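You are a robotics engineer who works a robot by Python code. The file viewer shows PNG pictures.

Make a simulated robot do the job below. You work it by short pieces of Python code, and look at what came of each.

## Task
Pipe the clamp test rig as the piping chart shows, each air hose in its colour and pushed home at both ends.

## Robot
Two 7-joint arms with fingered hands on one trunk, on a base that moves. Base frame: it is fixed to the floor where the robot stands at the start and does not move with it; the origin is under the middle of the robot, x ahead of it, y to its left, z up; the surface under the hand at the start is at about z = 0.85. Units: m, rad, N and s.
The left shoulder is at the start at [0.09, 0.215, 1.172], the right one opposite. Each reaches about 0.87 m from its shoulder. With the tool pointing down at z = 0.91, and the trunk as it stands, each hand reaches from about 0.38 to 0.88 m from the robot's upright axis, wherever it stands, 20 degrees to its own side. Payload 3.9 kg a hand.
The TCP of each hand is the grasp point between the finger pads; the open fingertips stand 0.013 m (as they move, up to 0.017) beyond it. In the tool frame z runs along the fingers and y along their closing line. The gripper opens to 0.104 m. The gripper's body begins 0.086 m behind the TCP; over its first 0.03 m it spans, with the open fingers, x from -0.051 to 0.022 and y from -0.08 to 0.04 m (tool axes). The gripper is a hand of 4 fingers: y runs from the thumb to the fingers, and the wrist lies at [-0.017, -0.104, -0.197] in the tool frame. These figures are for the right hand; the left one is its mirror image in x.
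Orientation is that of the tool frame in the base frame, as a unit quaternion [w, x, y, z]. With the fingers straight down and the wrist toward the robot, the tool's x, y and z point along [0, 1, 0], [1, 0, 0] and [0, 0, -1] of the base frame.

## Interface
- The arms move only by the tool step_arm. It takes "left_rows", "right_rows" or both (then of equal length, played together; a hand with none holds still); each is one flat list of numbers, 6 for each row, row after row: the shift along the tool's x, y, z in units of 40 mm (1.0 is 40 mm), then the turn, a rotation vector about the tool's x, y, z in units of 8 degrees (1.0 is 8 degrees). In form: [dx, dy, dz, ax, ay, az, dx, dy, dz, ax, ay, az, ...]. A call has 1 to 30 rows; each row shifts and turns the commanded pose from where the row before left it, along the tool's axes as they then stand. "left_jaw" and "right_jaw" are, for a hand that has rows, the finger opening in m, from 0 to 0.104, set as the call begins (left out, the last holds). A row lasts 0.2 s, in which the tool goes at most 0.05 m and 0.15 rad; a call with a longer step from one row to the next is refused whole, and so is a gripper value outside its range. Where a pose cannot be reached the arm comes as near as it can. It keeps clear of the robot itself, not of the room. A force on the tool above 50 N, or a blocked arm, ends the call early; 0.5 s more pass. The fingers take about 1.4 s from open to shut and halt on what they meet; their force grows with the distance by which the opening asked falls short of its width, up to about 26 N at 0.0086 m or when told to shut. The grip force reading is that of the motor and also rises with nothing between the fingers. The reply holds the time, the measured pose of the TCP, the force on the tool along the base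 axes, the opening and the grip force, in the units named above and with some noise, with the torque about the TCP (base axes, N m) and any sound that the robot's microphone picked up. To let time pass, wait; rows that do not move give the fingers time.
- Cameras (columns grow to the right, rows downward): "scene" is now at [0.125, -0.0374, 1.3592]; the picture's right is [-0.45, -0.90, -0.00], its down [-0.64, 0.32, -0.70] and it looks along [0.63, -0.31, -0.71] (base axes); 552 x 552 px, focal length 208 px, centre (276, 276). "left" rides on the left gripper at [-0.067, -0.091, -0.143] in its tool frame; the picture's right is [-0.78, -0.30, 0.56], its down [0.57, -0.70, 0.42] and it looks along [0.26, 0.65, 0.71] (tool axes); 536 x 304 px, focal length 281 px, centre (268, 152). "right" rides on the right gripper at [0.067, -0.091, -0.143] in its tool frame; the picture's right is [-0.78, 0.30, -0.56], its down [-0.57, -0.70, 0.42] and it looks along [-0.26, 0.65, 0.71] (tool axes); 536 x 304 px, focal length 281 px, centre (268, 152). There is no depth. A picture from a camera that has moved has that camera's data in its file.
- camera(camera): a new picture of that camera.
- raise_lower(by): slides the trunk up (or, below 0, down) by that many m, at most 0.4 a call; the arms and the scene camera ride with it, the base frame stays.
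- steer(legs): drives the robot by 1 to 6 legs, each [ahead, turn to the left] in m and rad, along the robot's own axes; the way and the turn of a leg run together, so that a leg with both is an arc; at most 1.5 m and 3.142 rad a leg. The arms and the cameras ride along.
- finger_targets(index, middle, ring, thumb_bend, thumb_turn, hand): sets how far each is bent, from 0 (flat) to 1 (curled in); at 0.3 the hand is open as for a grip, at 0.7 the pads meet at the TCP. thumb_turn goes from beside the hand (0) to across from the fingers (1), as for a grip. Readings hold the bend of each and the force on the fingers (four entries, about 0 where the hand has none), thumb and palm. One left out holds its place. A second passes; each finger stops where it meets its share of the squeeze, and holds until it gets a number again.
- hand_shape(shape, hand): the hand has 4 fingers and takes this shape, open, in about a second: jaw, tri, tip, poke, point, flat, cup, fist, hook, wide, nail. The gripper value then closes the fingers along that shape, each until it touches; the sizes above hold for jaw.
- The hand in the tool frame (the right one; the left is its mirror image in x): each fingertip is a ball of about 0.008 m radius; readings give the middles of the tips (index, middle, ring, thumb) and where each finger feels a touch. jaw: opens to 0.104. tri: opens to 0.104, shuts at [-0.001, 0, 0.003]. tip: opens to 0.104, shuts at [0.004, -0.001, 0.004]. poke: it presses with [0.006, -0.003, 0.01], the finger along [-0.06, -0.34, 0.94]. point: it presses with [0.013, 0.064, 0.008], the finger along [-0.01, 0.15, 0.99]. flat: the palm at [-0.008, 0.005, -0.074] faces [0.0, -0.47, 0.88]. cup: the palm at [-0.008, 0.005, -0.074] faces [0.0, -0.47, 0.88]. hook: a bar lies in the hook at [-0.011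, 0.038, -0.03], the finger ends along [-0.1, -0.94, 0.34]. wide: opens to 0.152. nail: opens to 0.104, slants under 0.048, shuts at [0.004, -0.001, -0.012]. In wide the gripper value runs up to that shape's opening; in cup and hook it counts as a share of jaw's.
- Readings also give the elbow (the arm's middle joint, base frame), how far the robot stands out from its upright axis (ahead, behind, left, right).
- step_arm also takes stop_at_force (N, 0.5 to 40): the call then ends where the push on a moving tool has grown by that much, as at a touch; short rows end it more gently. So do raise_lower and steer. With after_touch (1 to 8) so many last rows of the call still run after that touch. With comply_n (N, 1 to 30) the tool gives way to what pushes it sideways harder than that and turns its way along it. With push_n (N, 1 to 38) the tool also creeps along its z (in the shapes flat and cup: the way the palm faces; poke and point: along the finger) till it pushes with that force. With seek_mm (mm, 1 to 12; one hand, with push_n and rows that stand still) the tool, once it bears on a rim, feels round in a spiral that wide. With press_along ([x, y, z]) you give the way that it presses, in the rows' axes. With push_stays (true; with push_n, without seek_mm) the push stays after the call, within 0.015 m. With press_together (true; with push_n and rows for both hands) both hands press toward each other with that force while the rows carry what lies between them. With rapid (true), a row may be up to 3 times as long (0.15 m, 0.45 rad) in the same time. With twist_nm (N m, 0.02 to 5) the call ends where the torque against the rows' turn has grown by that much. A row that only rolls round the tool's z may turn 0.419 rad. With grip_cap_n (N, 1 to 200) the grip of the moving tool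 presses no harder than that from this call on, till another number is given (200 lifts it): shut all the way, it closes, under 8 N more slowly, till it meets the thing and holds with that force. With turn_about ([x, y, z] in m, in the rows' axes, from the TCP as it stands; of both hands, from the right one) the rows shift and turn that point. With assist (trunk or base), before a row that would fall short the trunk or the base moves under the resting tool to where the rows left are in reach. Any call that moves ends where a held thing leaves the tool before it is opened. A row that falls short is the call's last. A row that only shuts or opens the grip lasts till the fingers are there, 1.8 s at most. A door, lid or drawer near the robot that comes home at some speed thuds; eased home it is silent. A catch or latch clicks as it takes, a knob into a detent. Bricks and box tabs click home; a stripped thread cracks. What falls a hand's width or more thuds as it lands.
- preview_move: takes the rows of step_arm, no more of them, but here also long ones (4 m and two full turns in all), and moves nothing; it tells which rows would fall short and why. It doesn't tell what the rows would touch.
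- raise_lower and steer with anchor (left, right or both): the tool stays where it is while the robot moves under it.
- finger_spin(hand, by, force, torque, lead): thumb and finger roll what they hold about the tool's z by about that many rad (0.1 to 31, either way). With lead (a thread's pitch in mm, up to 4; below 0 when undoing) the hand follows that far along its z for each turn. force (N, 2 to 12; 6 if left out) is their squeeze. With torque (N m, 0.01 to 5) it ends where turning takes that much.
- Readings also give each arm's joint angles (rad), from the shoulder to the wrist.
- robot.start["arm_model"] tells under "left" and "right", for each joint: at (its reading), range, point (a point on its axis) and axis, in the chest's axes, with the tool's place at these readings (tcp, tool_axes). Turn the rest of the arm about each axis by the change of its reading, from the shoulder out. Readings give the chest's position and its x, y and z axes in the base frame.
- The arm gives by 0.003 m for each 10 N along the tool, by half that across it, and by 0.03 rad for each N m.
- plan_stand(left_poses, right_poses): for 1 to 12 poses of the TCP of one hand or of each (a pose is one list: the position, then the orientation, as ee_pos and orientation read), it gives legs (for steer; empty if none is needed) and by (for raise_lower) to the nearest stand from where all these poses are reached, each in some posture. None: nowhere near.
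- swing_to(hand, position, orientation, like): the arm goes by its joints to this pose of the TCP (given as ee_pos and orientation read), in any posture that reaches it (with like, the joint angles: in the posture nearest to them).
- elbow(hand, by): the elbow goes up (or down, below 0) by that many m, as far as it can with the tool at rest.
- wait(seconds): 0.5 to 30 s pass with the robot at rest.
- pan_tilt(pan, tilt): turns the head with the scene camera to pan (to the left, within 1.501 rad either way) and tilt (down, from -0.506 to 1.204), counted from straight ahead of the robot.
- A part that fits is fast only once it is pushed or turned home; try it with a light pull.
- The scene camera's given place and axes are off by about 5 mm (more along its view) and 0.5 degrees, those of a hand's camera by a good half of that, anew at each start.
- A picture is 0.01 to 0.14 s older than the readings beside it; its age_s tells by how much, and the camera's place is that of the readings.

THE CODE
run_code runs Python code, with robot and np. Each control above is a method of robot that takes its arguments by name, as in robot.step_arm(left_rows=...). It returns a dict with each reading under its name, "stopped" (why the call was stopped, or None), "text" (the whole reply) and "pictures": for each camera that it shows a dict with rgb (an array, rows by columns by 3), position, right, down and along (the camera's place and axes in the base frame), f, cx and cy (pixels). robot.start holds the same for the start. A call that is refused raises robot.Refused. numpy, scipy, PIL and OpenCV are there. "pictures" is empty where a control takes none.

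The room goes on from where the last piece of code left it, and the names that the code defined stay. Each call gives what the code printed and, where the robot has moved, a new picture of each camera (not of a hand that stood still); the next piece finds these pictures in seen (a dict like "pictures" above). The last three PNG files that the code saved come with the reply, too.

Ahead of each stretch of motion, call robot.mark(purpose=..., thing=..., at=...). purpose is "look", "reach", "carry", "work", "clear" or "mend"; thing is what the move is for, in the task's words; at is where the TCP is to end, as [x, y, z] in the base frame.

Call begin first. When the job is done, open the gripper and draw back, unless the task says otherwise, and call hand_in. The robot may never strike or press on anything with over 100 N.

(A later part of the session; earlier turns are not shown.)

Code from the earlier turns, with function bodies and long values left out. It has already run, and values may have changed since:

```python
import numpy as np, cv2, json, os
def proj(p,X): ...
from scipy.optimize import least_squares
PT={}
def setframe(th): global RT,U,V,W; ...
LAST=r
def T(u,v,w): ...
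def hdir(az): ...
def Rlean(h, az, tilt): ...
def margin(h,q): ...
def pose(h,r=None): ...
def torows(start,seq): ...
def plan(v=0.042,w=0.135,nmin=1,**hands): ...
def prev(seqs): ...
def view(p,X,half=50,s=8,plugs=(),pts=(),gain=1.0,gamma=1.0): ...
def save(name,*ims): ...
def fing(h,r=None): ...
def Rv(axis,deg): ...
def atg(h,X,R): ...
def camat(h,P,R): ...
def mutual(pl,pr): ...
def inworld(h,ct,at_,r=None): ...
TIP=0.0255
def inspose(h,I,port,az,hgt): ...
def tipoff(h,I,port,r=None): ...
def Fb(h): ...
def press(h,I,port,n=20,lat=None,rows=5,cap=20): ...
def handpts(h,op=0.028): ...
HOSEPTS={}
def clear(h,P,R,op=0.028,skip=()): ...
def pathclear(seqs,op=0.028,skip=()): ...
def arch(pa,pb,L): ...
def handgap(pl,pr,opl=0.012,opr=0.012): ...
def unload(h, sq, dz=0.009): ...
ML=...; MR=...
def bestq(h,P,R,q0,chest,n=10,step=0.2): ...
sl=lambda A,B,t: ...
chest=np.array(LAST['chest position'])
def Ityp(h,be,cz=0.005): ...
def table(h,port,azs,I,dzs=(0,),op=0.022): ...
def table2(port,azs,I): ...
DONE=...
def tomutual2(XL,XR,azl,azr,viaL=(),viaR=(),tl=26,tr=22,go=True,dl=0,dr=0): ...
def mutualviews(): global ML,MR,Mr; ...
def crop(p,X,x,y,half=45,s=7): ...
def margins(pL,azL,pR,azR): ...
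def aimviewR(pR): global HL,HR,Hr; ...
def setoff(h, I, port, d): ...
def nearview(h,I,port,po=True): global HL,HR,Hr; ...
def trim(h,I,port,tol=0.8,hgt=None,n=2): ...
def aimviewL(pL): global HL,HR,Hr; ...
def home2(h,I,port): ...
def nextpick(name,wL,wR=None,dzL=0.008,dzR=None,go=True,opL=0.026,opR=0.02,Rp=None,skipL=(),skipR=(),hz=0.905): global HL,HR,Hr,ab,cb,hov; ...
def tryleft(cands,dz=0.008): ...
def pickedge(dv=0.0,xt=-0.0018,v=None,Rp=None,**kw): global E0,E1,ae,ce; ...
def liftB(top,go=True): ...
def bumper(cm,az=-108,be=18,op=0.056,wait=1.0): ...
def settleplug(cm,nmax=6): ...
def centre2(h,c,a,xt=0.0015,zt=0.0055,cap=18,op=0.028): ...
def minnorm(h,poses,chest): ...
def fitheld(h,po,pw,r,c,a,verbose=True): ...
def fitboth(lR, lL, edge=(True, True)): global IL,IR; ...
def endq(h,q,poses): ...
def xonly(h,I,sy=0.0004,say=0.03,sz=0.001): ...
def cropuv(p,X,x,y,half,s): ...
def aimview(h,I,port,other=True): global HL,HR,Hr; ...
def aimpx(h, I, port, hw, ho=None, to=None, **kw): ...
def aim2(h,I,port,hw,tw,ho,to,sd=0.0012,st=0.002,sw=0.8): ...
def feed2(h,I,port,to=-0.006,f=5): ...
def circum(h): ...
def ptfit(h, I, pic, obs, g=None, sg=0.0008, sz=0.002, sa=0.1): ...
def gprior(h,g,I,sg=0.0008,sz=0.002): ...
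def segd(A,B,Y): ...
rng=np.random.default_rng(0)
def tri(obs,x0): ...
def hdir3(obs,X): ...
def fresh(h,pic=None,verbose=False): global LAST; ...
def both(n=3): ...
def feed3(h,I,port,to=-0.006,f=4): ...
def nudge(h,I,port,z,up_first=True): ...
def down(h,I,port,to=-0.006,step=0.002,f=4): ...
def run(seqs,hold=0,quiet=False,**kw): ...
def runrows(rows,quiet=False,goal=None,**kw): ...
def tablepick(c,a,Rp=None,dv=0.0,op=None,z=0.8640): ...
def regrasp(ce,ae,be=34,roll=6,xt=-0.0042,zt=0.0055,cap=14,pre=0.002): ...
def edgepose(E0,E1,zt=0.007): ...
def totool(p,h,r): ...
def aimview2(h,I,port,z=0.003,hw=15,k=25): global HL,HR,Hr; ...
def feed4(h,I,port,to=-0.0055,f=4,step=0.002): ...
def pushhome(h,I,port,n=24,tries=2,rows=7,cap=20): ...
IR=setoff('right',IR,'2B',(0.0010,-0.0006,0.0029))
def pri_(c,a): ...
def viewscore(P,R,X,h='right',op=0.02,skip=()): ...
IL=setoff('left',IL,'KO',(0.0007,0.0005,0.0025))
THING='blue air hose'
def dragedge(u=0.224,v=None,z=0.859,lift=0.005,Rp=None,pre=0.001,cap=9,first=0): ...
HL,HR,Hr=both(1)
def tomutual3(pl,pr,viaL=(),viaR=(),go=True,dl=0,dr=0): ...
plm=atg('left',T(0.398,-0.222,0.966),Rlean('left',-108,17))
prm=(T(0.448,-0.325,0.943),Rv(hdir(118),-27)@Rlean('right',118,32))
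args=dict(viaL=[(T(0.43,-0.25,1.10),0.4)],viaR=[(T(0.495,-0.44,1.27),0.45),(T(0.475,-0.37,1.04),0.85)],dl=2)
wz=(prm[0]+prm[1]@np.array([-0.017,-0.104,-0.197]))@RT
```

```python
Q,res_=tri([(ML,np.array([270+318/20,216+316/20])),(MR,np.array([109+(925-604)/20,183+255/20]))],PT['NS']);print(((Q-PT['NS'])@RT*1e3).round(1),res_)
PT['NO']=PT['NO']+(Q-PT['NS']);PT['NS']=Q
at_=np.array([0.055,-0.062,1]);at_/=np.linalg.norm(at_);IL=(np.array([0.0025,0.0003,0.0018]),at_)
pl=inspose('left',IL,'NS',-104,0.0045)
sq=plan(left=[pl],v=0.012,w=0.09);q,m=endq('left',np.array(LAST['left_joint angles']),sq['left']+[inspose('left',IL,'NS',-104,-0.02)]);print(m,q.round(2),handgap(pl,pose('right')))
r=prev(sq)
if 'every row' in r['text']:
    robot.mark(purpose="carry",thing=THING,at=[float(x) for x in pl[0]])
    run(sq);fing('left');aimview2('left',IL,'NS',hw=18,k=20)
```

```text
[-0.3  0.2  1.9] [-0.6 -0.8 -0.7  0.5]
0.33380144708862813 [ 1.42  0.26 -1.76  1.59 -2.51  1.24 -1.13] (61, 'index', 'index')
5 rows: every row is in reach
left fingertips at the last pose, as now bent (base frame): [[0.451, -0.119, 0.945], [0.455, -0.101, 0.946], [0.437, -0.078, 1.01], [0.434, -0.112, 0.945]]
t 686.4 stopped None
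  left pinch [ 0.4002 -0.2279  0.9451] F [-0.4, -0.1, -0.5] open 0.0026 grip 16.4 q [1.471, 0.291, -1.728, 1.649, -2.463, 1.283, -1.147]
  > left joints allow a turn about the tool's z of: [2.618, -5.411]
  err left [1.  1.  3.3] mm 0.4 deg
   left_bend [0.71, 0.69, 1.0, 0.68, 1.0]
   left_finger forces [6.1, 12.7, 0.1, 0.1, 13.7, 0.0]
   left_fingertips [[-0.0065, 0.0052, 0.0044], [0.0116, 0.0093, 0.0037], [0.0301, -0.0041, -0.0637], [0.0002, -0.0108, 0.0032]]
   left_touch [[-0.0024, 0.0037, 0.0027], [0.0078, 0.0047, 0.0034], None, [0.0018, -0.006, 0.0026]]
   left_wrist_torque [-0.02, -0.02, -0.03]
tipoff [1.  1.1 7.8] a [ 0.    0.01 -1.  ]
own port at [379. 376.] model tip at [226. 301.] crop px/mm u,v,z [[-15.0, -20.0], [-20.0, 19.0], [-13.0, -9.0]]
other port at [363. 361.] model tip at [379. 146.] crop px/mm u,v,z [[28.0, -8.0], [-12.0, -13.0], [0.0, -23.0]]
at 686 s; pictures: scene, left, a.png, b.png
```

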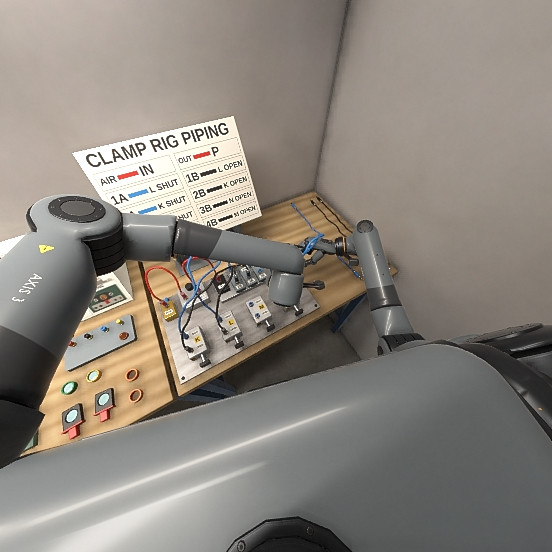

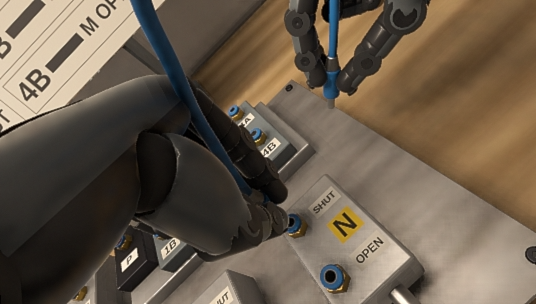

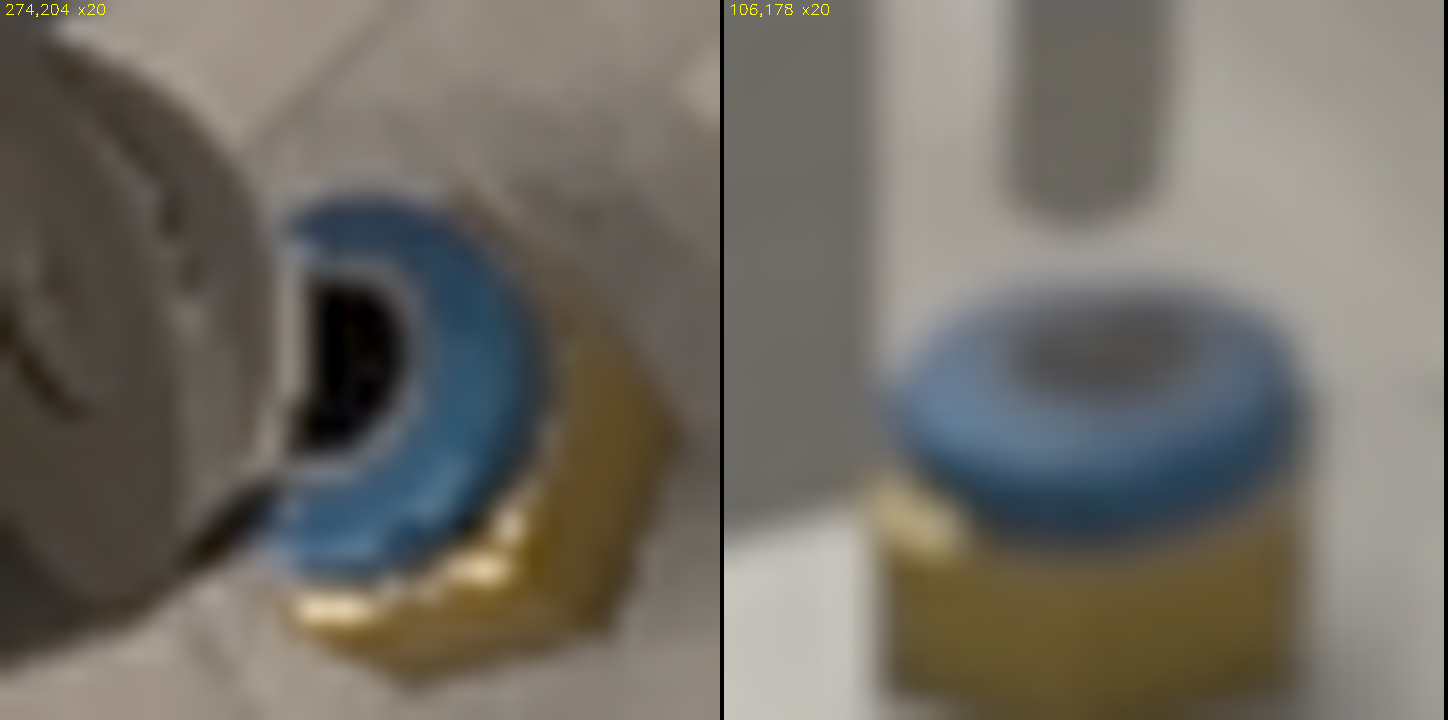

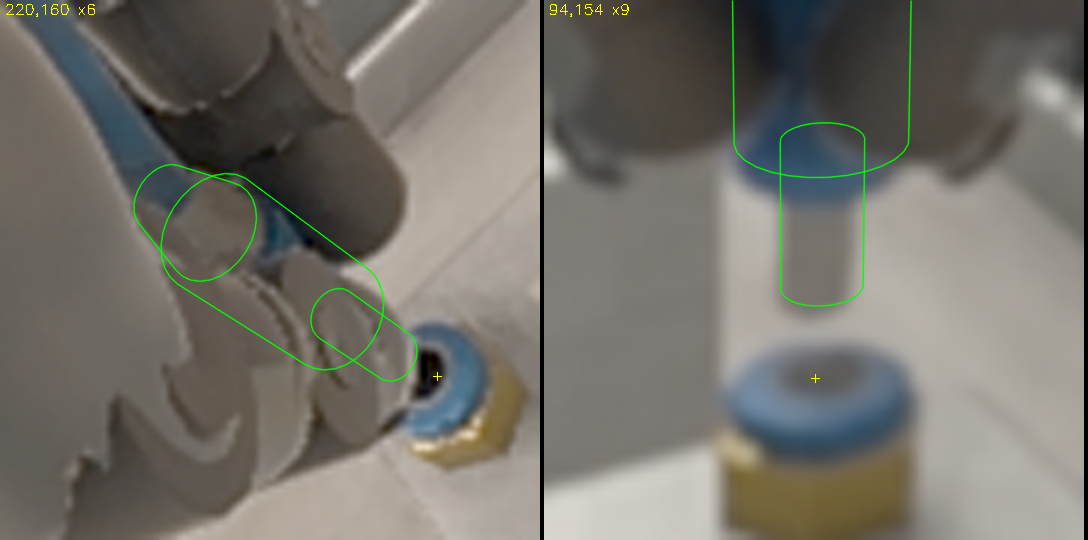

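```python
def aim3(h,I,port,hw_,tw,ho,to,hw=18,k=20,sd=0.0015,st=(0.0012,0.0008,0.0007),sw=0.8):
    pw,po=(HR,HL) if h=='right' else (HL,HR);wd=2*hw*k+4
    f=lambda p,q:np.floor(proj(p,PT[port]))-hw+np.array([q[0]%wd,q[1]])/k
    P,R=pose(h);c,a=inworld(h,*I);tp=c+a*0.025
    def res(x):
        Q=PT[port]+x[:3];t=tp+R@x[3:];r=[x[:3]/sd,x[3:]/np.array(st)]
        if hw_: r.append((proj(pw,Q)-f(pw,hw_))/0.6)
        if tw: r.append(((proj(pw,t)-proj(pw,Q))-(f(pw,tw)-f(pw,hw_)))/sw)
        if ho: r.append(((proj(po,t)-proj(po,Q))-(f(po,to)-f(po,ho)))/0.5)
        return np.concatenate(r)
    s=least_squares(res,np.zeros(6),x_scale=1e-3);x=s.x
    d=(c+a*TIP+R@x[3:]-PT[port]-x[:3])@RT;print('aim3: tip-port',(d*1e3).round(1),'port shift',(x[:3]@RT*1e3).round(1),'tip shift (tool)',(x[3:]*1e3).round(1),'res',s.fun[6:].round(1));return d,np.abs(s.fun).max()
def insert(h,I,port,f=4):
    robot.mark(purpose="work",thing=THING,at=[float(x) for x in pose(h)[0]+(-0.0135-tipoff(h,I,port)[2]*1e-3)*W])
    ok=feed4(h,I,port,f=f)
    if not ok and tipoff(h,I,port)[2]<0.3:
        press(h,I,port,9,rows=4,cap=20);fresh(h);ok=tipoff(h,I,port)[2]<-3.3
    return pushhome(h,I,port) if ok else False
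d,mx=aim3('left',IL,'NS',(335,365),None,(1110,348),(1086,198))
if mx<2:
    IL=setoff('left',IL,'NS',d);print(insert('left',IL,'NS'))
    aimview2('left',IL,'NS',hw=18,k=20)
```

```text
aim3: tip-port [-0.7  0.   6.3] port shift [1.  0.8 1.1] tip shift (tool) [-0.5 -0.7  0.4] res [-0.1 -0.3  0.3 -0.4]
left feed [ 0.8 -0.2  1.1] [ 0.7 -0.3  0.9] stopped in row 4 (left
False
tipoff [ 0.8 -0.2  1.1] a [ 0.    0.01 -1.  ]
own port at [366. 365.] model tip at [336. 329.] crop px/mm u,v,z [[-15.0, -20.0], [-21.0, 20.0], [-14.0, -9.0]]
other port at [361. 364.] model tip at [386. 323.] crop px/mm u,v,z [[28.0, -8.0], [-12.0, -13.0], [0.0, -23.0]]
at 688 s; pictures: scene, left, a.png, b.png
```

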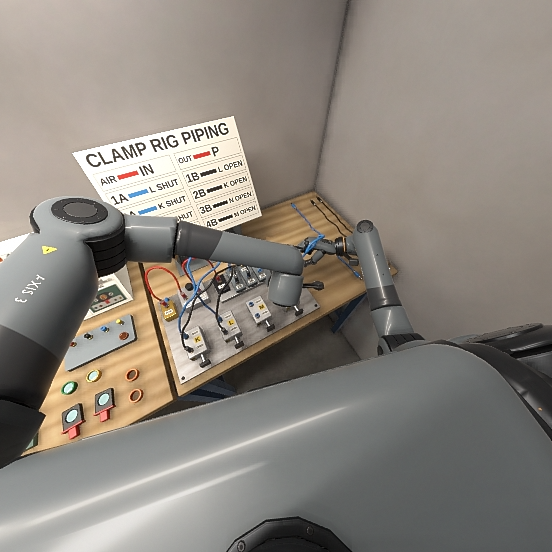

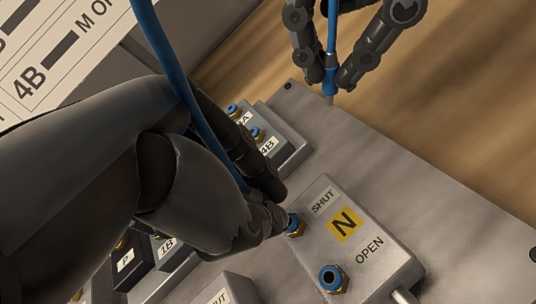

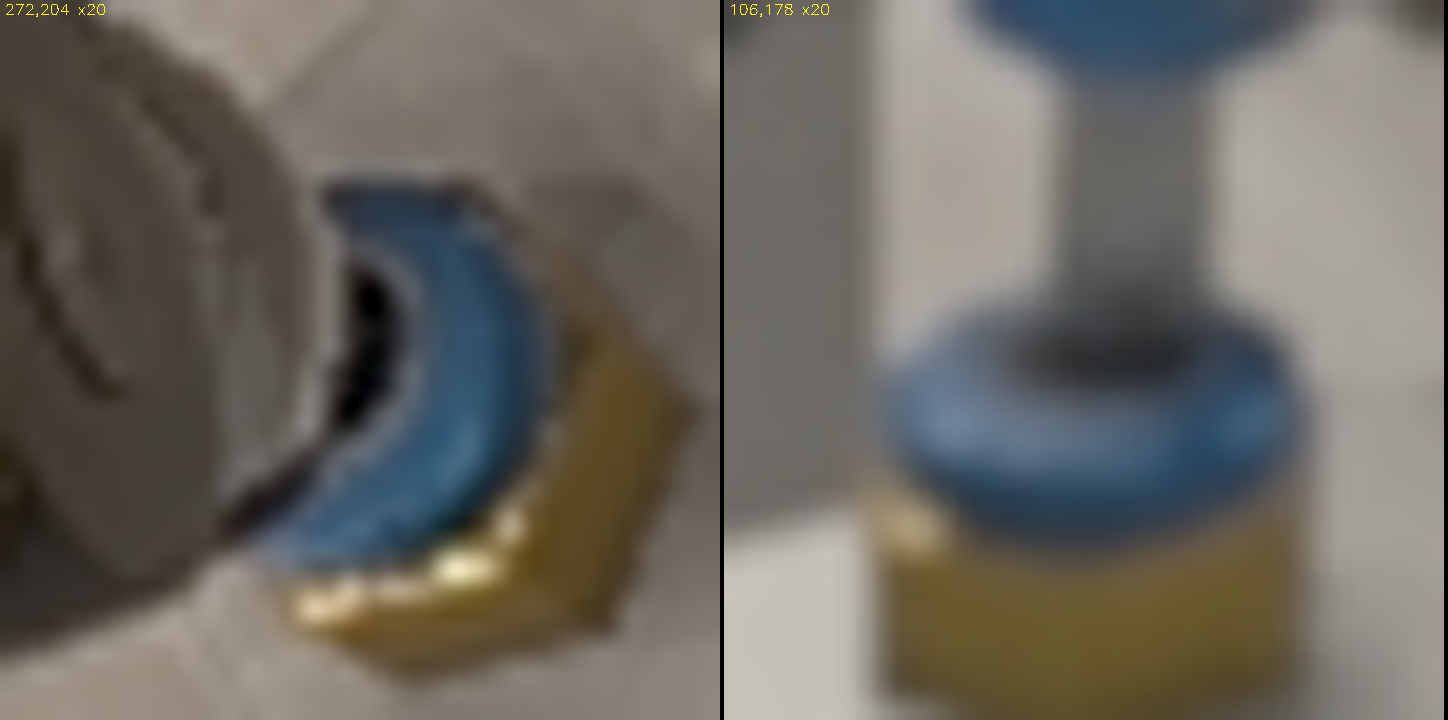

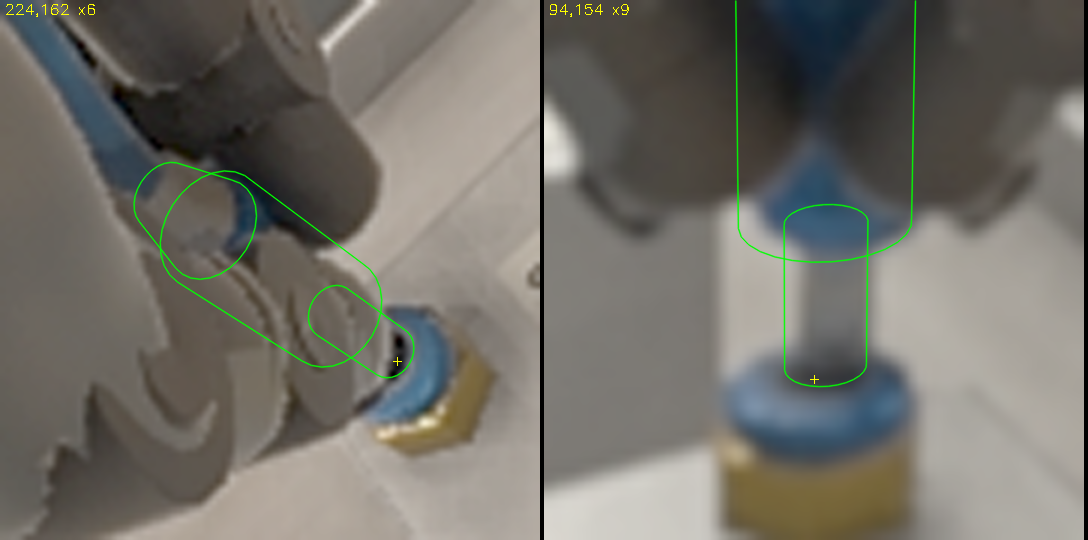

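```python
IL=setoff('left',IL,'NS',(0.0015,0.0012,0.0012));print(insert('left',IL,'NS'))
aimview2('left',IL,'NS',hw=18,k=20)
```

```text
left feed [-1.2 -0.8 -0.4] [ 0.1 -0.3  0.2] stopped in row 4 (left
t 690.1 stopped None
  left pinch [ 0.3993 -0.2301  0.936 ] F [1.4, -0.8, 6.0] open 0.0034 grip 19.8 q [1.457, 0.272, -1.744, 1.63, -2.487, 1.272, -1.129]
  > left joints allow a turn about the tool's z of: [2.618, -5.411]
press [-2.1 -1.5 -4.3] [ 1.1 -1.1  6. ]
t 691.7 stopped None
  left pinch [ 0.3988 -0.2309  0.9253] F [-0.7, 0.5, 21.2] open 0.0049 grip 19.8 q [1.438, 0.253, -1.758, 1.6, -2.508, 1.26, -1.121]
  > left joints allow a turn about the tool's z of: [2.618, -5.411]
  > heard: snap
press [ -2.5  -2.4 -15. ] [-0.5  0.7 21.2]
True
tipoff [ -1.9  -0.4 -16.5] a [ 0.01 -0.   -1.  ]
own port at [361. 364.] model tip at [635. 562.] crop px/mm u,v,z [[-14.0, -20.0], [-22.0, 21.0], [-16.0, -11.0]]
other port at [376. 369.] model tip at [326. 748.] crop px/mm u,v,z [[27.0, -7.0], [-12.0, -12.0], [0.0, -23.0]]
at 692 s; pictures: scene, left, a.png, b.png
```

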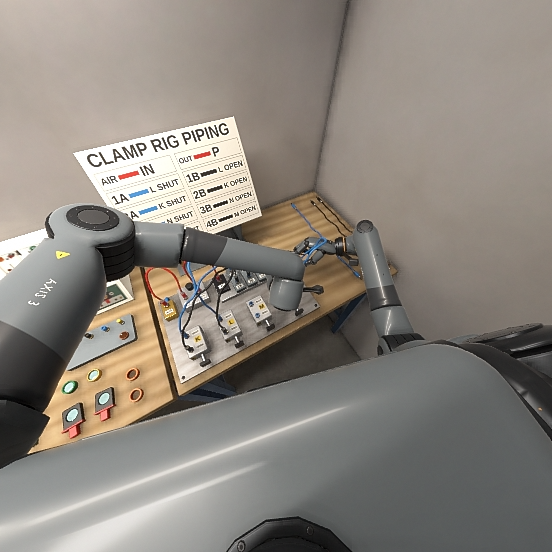

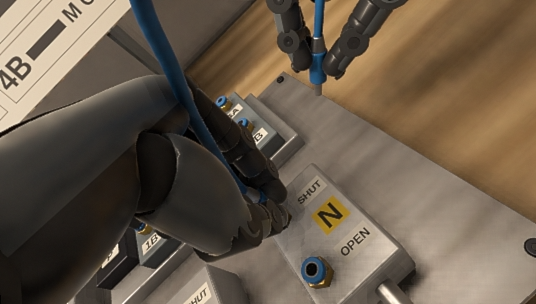

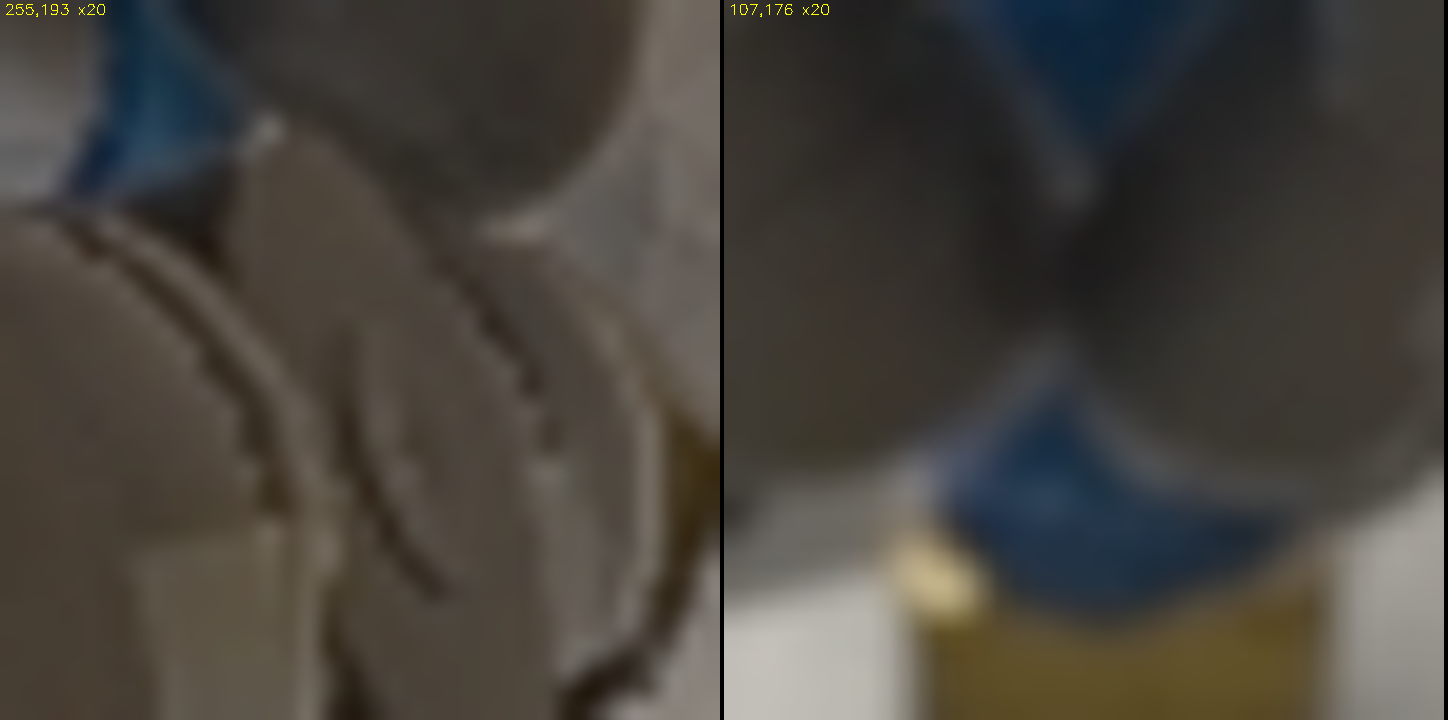

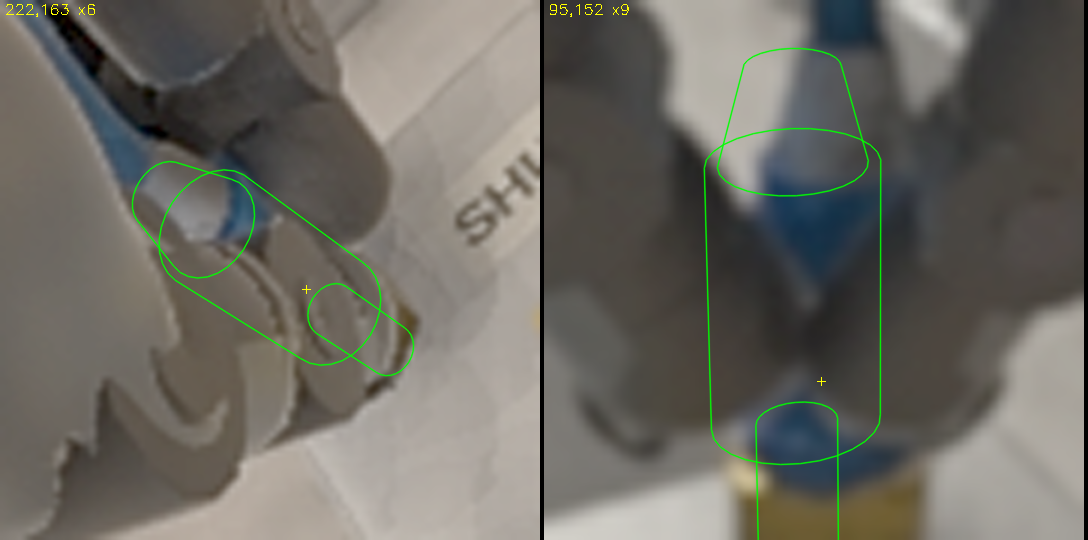

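```python
HOSEPTS['3A-NS']=arch('3A','NS',0.47);qR=np.array(LAST['right_joint angles']);p0,R0=pose('right')
for az in(95,105,115,125):
    ps=[inspose('right',IR,'3A',az,z) for z in(0.04,-0.014)];path=[(p0+(ps[0][0]-p0)*t,sl(R0,ps[0][1],t)) for t in np.linspace(0.1,1,10)]+[ps[1]]
    q,m=endq('right',qR,path);print(az,round(m,2),q.round(2),clear('right',*ps[1],0.022,('3A',)))
prh=inspose('right',IR,'3A',112,0.006)
NR,SR=handpts('right',0.008);YR=prh[0]+SR[:,:3]@prh[1].T
X=[PT['3A'],PT['3A']+0.014*W];cands=[];qL=np.array(LAST['left_joint angles'])
others=np.array([PT[k]+z*W for k in DONE for z in np.arange(0,0.034,0.004)])
for i in range(30000):
    az=rng.uniform(-95,-40);ti=rng.uniform(5,35);ro=rng.uniform(0,32)
    R=Rv(hdir(az),ro)@Rlean('left',az,ti);P=T(rng.uniform(0.38,0.48),rng.uniform(-0.18,-0.09),rng.uniform(0.95,1.04))
    o=camat('left',P,R)['position'];d=(o-PT['3A'])@RT;dist=np.linalg.norm(d);el=np.rad2deg(np.arcsin(d[2]/dist));a_=np.rad2deg(np.arctan2(d[1],d[0]))
    if dist>0.36 or el>32: continue
    s=viewscore(P,R,X,h='left')
    if s is None or s[0]<0.01 or s[1]<0.004 or min(u[1] for u in s[2])<25: continue
    oc=min((segd(o,x,YR)-SR[:,3]).min() for x in(X[0],X[0]+0.008*W));op=min(segd(o,x,others).min()-0.007 for x in X)
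    if oc<0.002 or op<0.005: continue
    cl=clear('left',P,R,0.022)[0]
    if cl[0]<30 or handgap((P,R),prh)[0]<40: continue
    cands.append((dist+0.001*abs(ro)+0.0005*abs(az+100),az,ti,ro,P,R,el,a_,dist,s[2][0],cl))
cands.sort(key=lambda c:c[0]);print(len(cands))
for c_ in cands[:10]:
    q=bestq('left',c_[4],c_[5],qL,chest,3,0.15)
    print(np.round(c_[1:4]),(c_[4]@RT).round(3),round(c_[6]),round(c_[7]),round(c_[8],3),c_[9].round(),c_[10],handgap(c_[4:6],prh),None if q is None else round(float(margin('left',q)),2))
```

```text
95 0.38 [ 0.22 -0.02 -0.23  1.57  0.37 -1.   -0.03] [(4, '3A-NS', 'palm'), (14, 'manifold', 'thumb'), (25, '3B', 'thumb')]
105 0.45 [ 0.29  0.05 -0.23  1.52  0.58 -1.06 -0.2 ] [(-5, '3A-NS', 'camera'), (14, 'manifold', 'thumb'), (22, '2A', 'index')]
115 0.51 [ 0.37  0.1  -0.22  1.44  0.77 -1.13 -0.38] [(-2, '3A-NS', 'camera'), (14, 'manifold', 'thumb'), (19, '2A', 'index')]
125 0.54 [ 0.46  0.14 -0.21  1.33  0.92 -1.21 -0.55] [(6, '3A-NS', 'palm'), (14, 'manifold', 'thumb'), (16, '2A', 'index')]
1168
[-43.   7.  31.] [ 0.429 -0.13   0.965] 31 -160 0.259 [476. 131.] (35, '3A-NS', 'thumb') (57, 'palm', 'camera') -0.03
[-51.   7.  32.] [ 0.436 -0.128  0.969] 31 -164 0.267 [454. 139.] (31, '2B-KO', 'index') (59, 'palm', 'camera') 0.01
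[-89.   8.  18.] [ 0.441 -0.172  0.952] 31 -176 0.301 [293. 135.] (30, '2B-KO', 'middle') (42, 'palm', 'camera') 0.38
[-59.  12.  24.] [ 0.439 -0.158  0.951] 30 -165 0.281 [371. 131.] (30, '3A-NS', 'thumb') (54, 'palm', 'camera') 0.22
[-57.  11.  26.] [ 0.435 -0.14   0.955] 30 -167 0.278 [404. 128.] (32, 'M', 'thumb') (65, 'palm', 'camera') 0.15
[-47.  27.  29.] [ 0.448 -0.115  0.951] 29 -176 0.272 [436. 171.] (31, 'MS', 'thumb') (88, 'camera', 'camera') 0.07
[-49.  15.  31.] [ 0.44  -0.132  0.961] 30 -167 0.27 [434. 152.] (33, '2B-KO', 'index') (69, 'palm', 'camera') 0.04
[-42.  17.  29.] [ 0.429 -0.133  0.958] 31 -164 0.27 [453. 147.] (35, 'M', 'thumb') (72, 'palm', 'camera') -0.0
[-80.  10.  20.] [ 0.435 -0.155  0.952] 30 -176 0.301 [326. 126.] (30, 'M', 'thumb') (58, 'palm', 'camera') 0.41
[-47.   5.  22.] [ 0.404 -0.137  0.959] 32 -163 0.282 [446.  90.] (36, 'M', 'thumb') (68, 'palm', 'camera') 0.06
at 692 s; pictures: none, as the robot has not moved
```

```python
azr=121;prh=inspose('right',IR,'3A',azr,0.006)
Rw=Rv(hdir(-80),20)@Rlean('left',-80,14);Pw=T(0.43,-0.148,0.962);print(viewscore(Pw,Rw,X,h='left'),handgap((Pw,Rw),prh))
P,R=pose('left');p0,R0=pose('right')
wL=[(P+0.016*W+0.01*V,R),(P+0.035*W+0.045*V+0.008*U,sl(R,Rw,0.4)),(Pw,Rw)]
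wR=[(T(0.53,-0.275,0.98),sl(R0,prh[1],0.7)),(prh[0]+0.022*W-0.004*V,prh[1]),prh]
sq=plan(left=wL,right=wR,v=0.028,w=0.12)
pathclear({'left':sq['left']},0.024,skip=('NS',));pathclear({'right':sq['right']},0.008,skip=('3A',));print(min(handgap(a,b) for a,b in zip(sq['left'],sq['right'])))
rows={'left':unload('left',sq['left'],0.007),'right':torows(pose('right'),[pose('right')]+sq['right'])}
r=robot.preview_move(**{h+'_rows':[float(v) for v in x] for h,x in rows.items()});print(len(rows['left'])//6,r['text'].split('\n')[0])
if 'every row' in r['text']:
    robot.mark(purpose="carry",thing=THING,at=[float(x) for x in prh[0]])
    runrows(rows,goal={'right':prh,'left':(Pw,Rw)},left_jaw=0.024);fing('right')
    aimview2('right',IR,'3A',hw=18,k=20)
```

```text
(np.float64(0.039078441493217216), np.float64(0.015898948883105196), [array([330.4807, 132.8821]), array([326.214 , 122.4287])]) (82, 'palm', 'camera')
 clearance left [((-15, '3A-NS', 'palm'), 1), ((-12, '3A-NS', 'palm'), 0), ((-4, '3A-NS', 'palm'), 2)]
 clearance right [((-4, '3A-NS', 'index'), 7), ((2, '3A-NS', 'index'), 8), ((3, '3A-NS', 'thumb'), 9)]
(61, 'index', 'index')
11 every row is in reach
t 694.5 stopped None
  left pinch [ 0.4324 -0.1537  0.9578] F [-0.3, -0.2, -0.2] open 0.0238 grip 0.0 q [1.574, 0.251, -1.944, 1.805, -2.566, 1.611, -0.476]
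  right pinch [ 0.5661 -0.1957  0.9453] F [0.0, 0.1, -0.1] open 0.0046 grip 12.4 q [0.431, 0.246, -0.321, 1.459, 0.944, -1.148, -0.37]
  > left joints allow a turn about the tool's z of: [0.873, -5.061]
  > right joints allow a turn about the tool's z of: [0.524, -1.047]
  err right [ 1.5 -1.1 -0.1] mm 0.42 deg
  err left [ 0.5  0.1 -2.1] mm 0.64 deg
   right_bend [0.69, 0.7, 1.0, 0.69, 1.0]
   right_finger forces [5.2, 7.9, 0.0, 0.1, 11.4, 0.0]
   right_fingertips [[0.0083, 0.0109, 0.0031], [-0.0113, 0.0089, 0.0029], [-0.0306, -0.0047, -0.0645], [-0.0014, -0.0107, 0.0031]]
   right_touch [[0.0036, 0.006, 0.0016], [-0.0072, 0.005, 0.0059], None, [-0.0001, -0.0051, 0.0031]]
   right_wrist_torque [0.01, -0.02, -0.01]
tipoff [ 1.3 -0.8  6.2] a [-0.01 -0.   -1.  ]
own port at [368. 373.] model tip at [466. 284.] crop px/mm u,v,z [[20.0, -14.0], [-17.0, -22.0], [8.0, -13.0]]
other port at [376. 378.] model tip at [345. 262.] crop px/mm u,v,z [[-4.0, -9.0], [-18.0, 7.0], [-6.0, -15.0]]
at 695 s; pictures: scene, right, left, a.png, b.png
```

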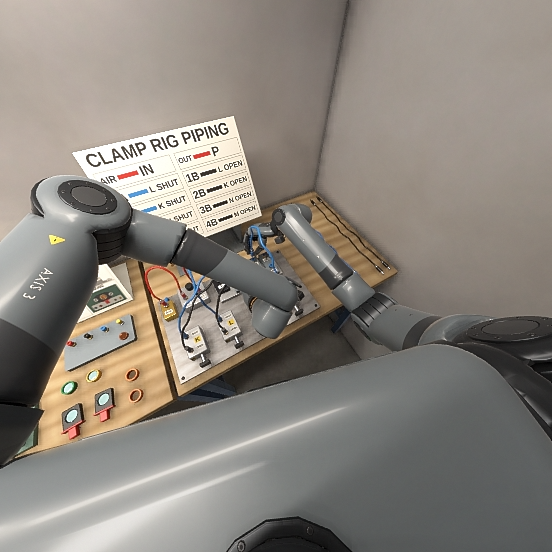

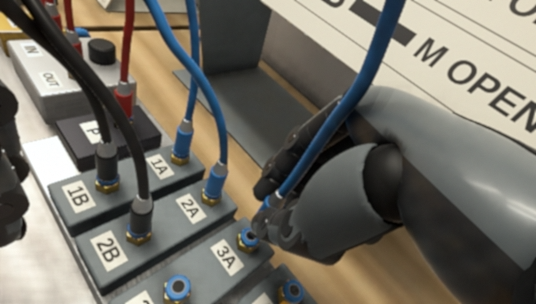

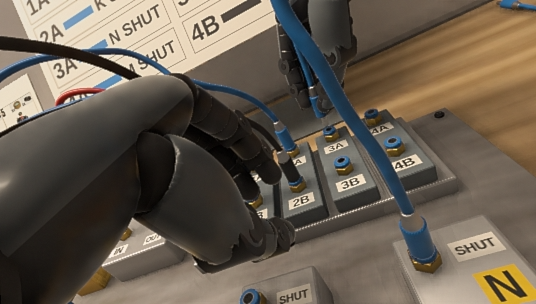

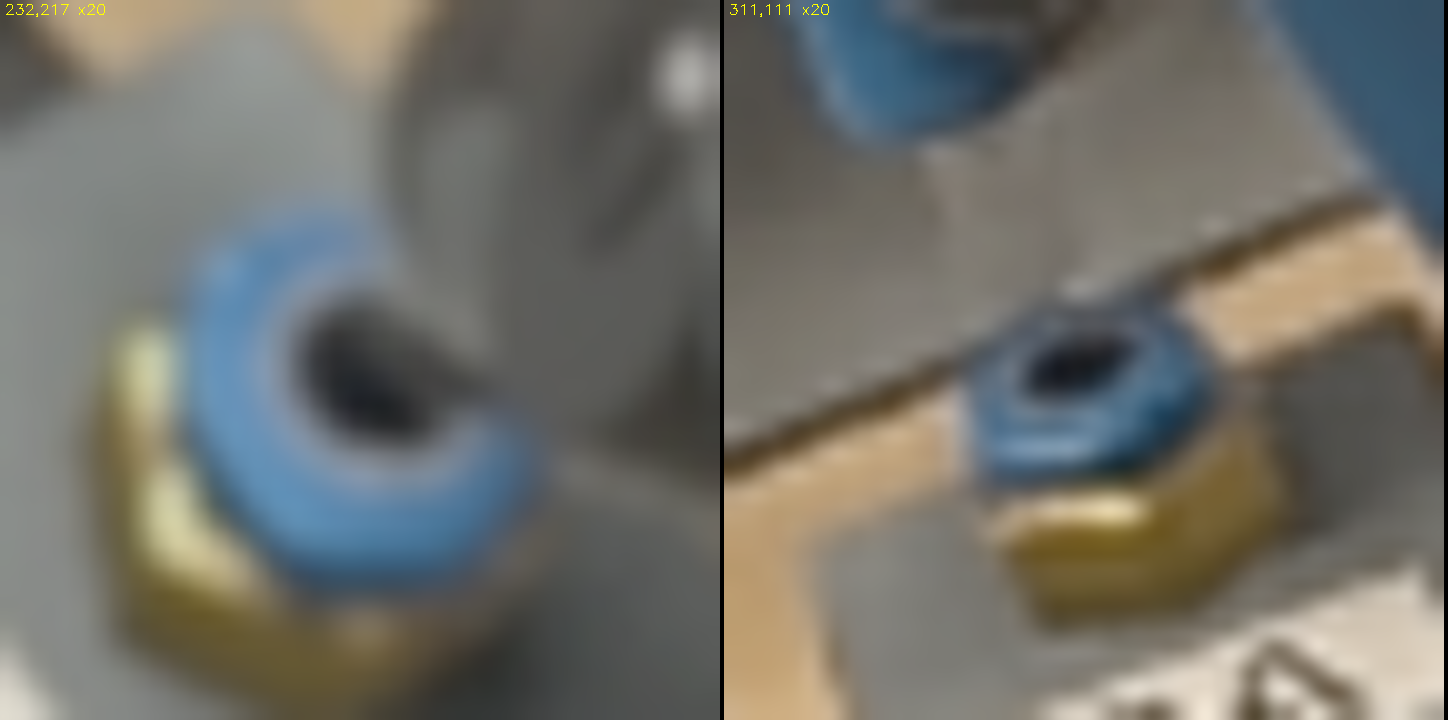

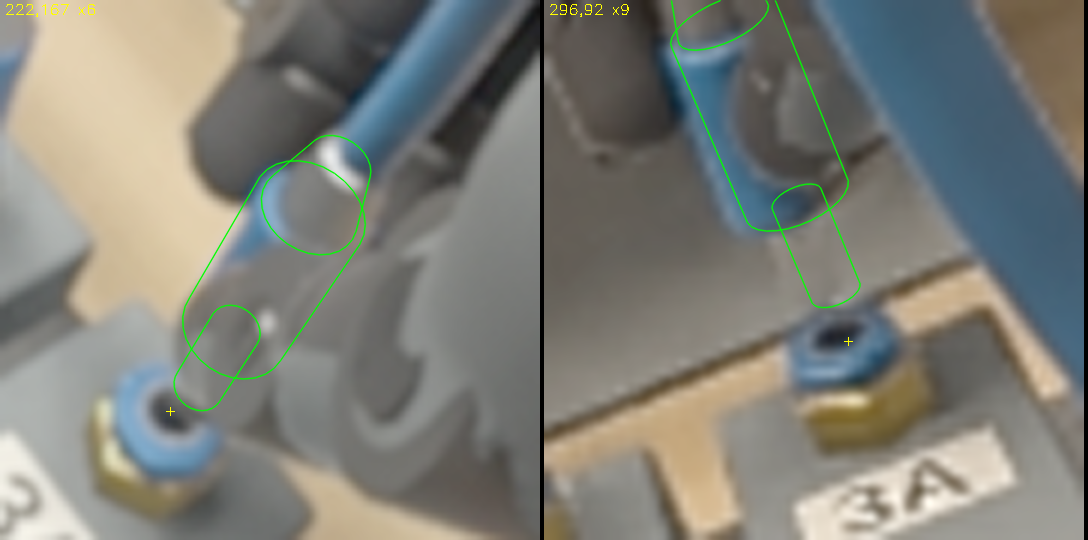

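```python
d,mx=aim3('right',IR,'3A',(385,368),(433,299),(1078,367),(1035,290),st=(0.0012,0.001,0.001))
if mx<2:
    IR=setoff('right',IR,'3A',d);print(insert('right',IR,'3A'))
    aimview2('right',IR,'3A',hw=18,k=20)
```

```text
aim3: tip-port [0.3 0.2 4.8] port shift [ 0.3 -0.4  0.8] tip shift (tool) [ 0.7 -0.4  0.7] res [ 0.2 -0.1 -0.  -0.6  0.6 -0.3]
right feed [-0.3  0.6  0.6] [-0.3 -0.4  2.1] stopped in row 4 (righ
False
tipoff [-0.3  0.6  0.6] a [-0.01 -0.   -1.  ]
own port at [363. 379.] model tip at [357. 355.] crop px/mm u,v,z [[20.0, -14.0], [-18.0, -22.0], [8.0, -14.0]]
other port at [375. 378.] model tip at [359. 369.] crop px/mm u,v,z [[-4.0, -9.0], [-18.0, 7.0], [-6.0, -15.0]]
at 696 s; pictures: scene, right, a.png, b.png
```

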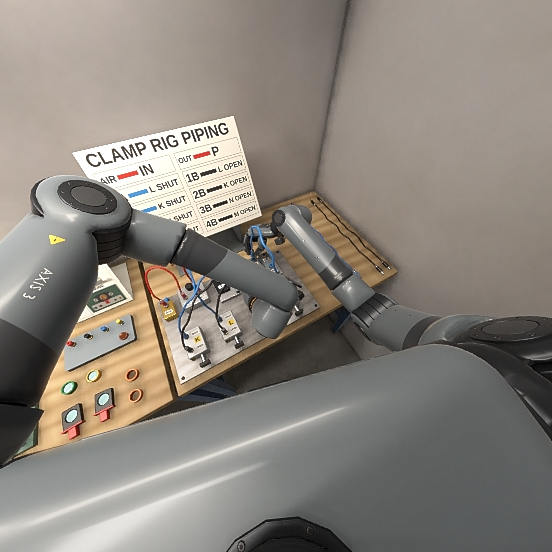

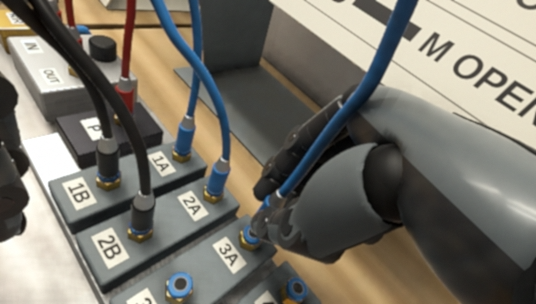

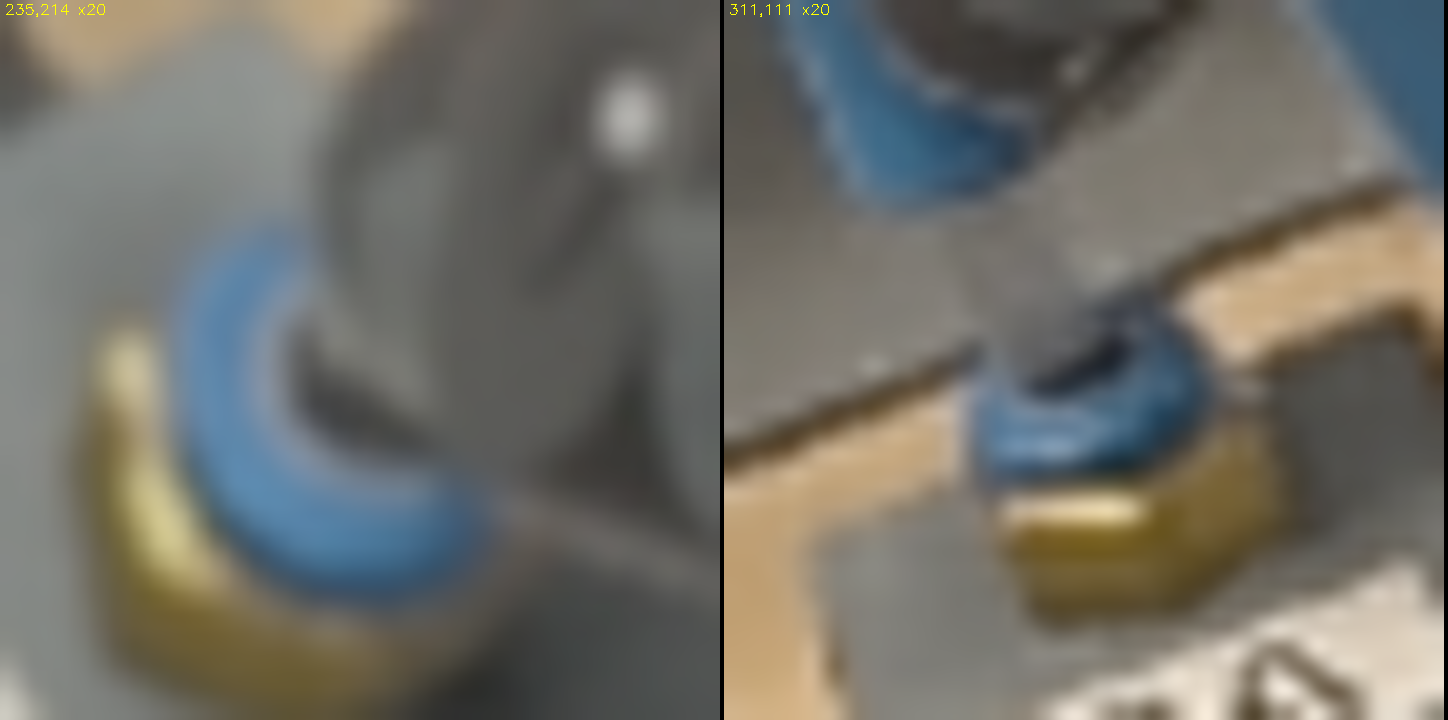

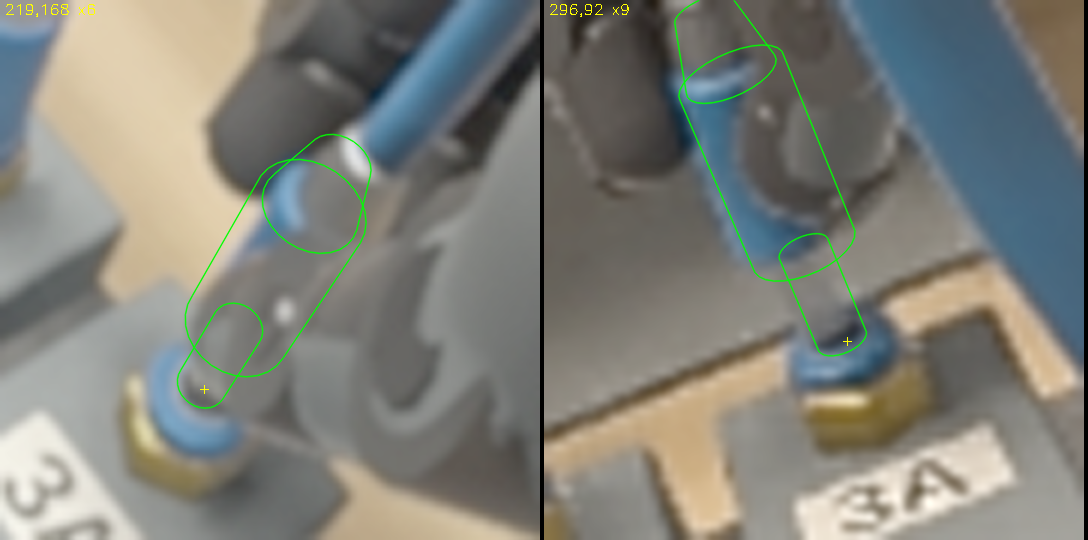

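```python
def feed4(h,I,port,to=-0.0055,f=4,step=0.002):
    o=tipoff(h,I,port)*1e-3;lat=T(-o[0],-o[1],0);R=pose(h)[1]
    z1=max(min(o[2],0.0025),o[2]-0.005,0.0016)   # the side correction is finished above the collar
    n=max(2,int(round((z1-to)/step)));dz=(to-z1)/n
    rows=list(R.T@(lat+(z1-o[2])*W)/0.04)+[0]*3+(list(R.T@(dz*W)/0.04)+[0]*3)*n
    r=runrows({h:rows},quiet=True,stop_at_force=f);o=tipoff(h,I,port);print(h,'feed',o,Fb(h),(r['stopped'] or '')[:22]);return o[2]<-2.3
IR=setoff('right',IR,'3A',(0.0012,0.0011,0.0002));print(insert('right',IR,'3A'))
aimview2('right',IR,'3A',hw=18,k=20)
```

```text
right feed [ 0.2  0.1 -4.5] [-0.1 -0.3  4.7] 
t 699.2 stopped None
  right pinch [ 0.5632 -0.1975  0.9302] F [-3.3, -3.9, 22.4] open 0.0046 grip 19.9 q [0.424, 0.239, -0.323, 1.415, 0.962, -1.107, -0.421]
  > right joints allow a turn about the tool's z of: [0.524, -0.873]
press [  0.1  -0.2 -10.8] [-4.2 -2.9 22.4]
t 700.7 stopped None
  right pinch [ 0.5627 -0.1977  0.9293] F [-4.0, -3.1, 22.8] open 0.0044 grip 20.3 q [0.422, 0.239, -0.323, 1.415, 0.963, -1.105, -0.424]
  > right joints allow a turn about the tool's z of: [0.524, -0.873]
press [ -0.4  -0.3 -11.7] [-4.7 -1.9 22.8]
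   right_bend [0.67, 0.7, 1.0, 0.69, 1.0]
   right_finger forces [13.2, 13.1, 0.0, 0.1, 25.4, 0.0]
   right_fingertips [[0.0077, 0.0123, 0.0034], [-0.0113, 0.0078, 0.0034], [-0.0306, -0.0047, -0.0645], [0.0014, -0.0093, 0.0022]]
   right_touch [[0.0053, 0.0079, 0.0019], [-0.0074, 0.0057, 0.0094], None, [-0.0004, -0.0027, 0.0028]]
   right_wrist_torque [0.0, -0.03, 0.02]
False
tipoff [ -1.1  -0.1 -11.1] a [ 0.01  0.   -1.  ]
own port at [372. 379.] model tip at [255. 549.] crop px/mm u,v,z [[20.0, -13.0], [-18.0, -22.0], [9.0, -15.0]]
other port at [361. 377.] model tip at [429. 540.] crop px/mm u,v,z [[-4.0, -9.0], [-18.0, 7.0], [-6.0, -15.0]]
at 701 s; pictures: scene, right, left, a.png, b.png
```

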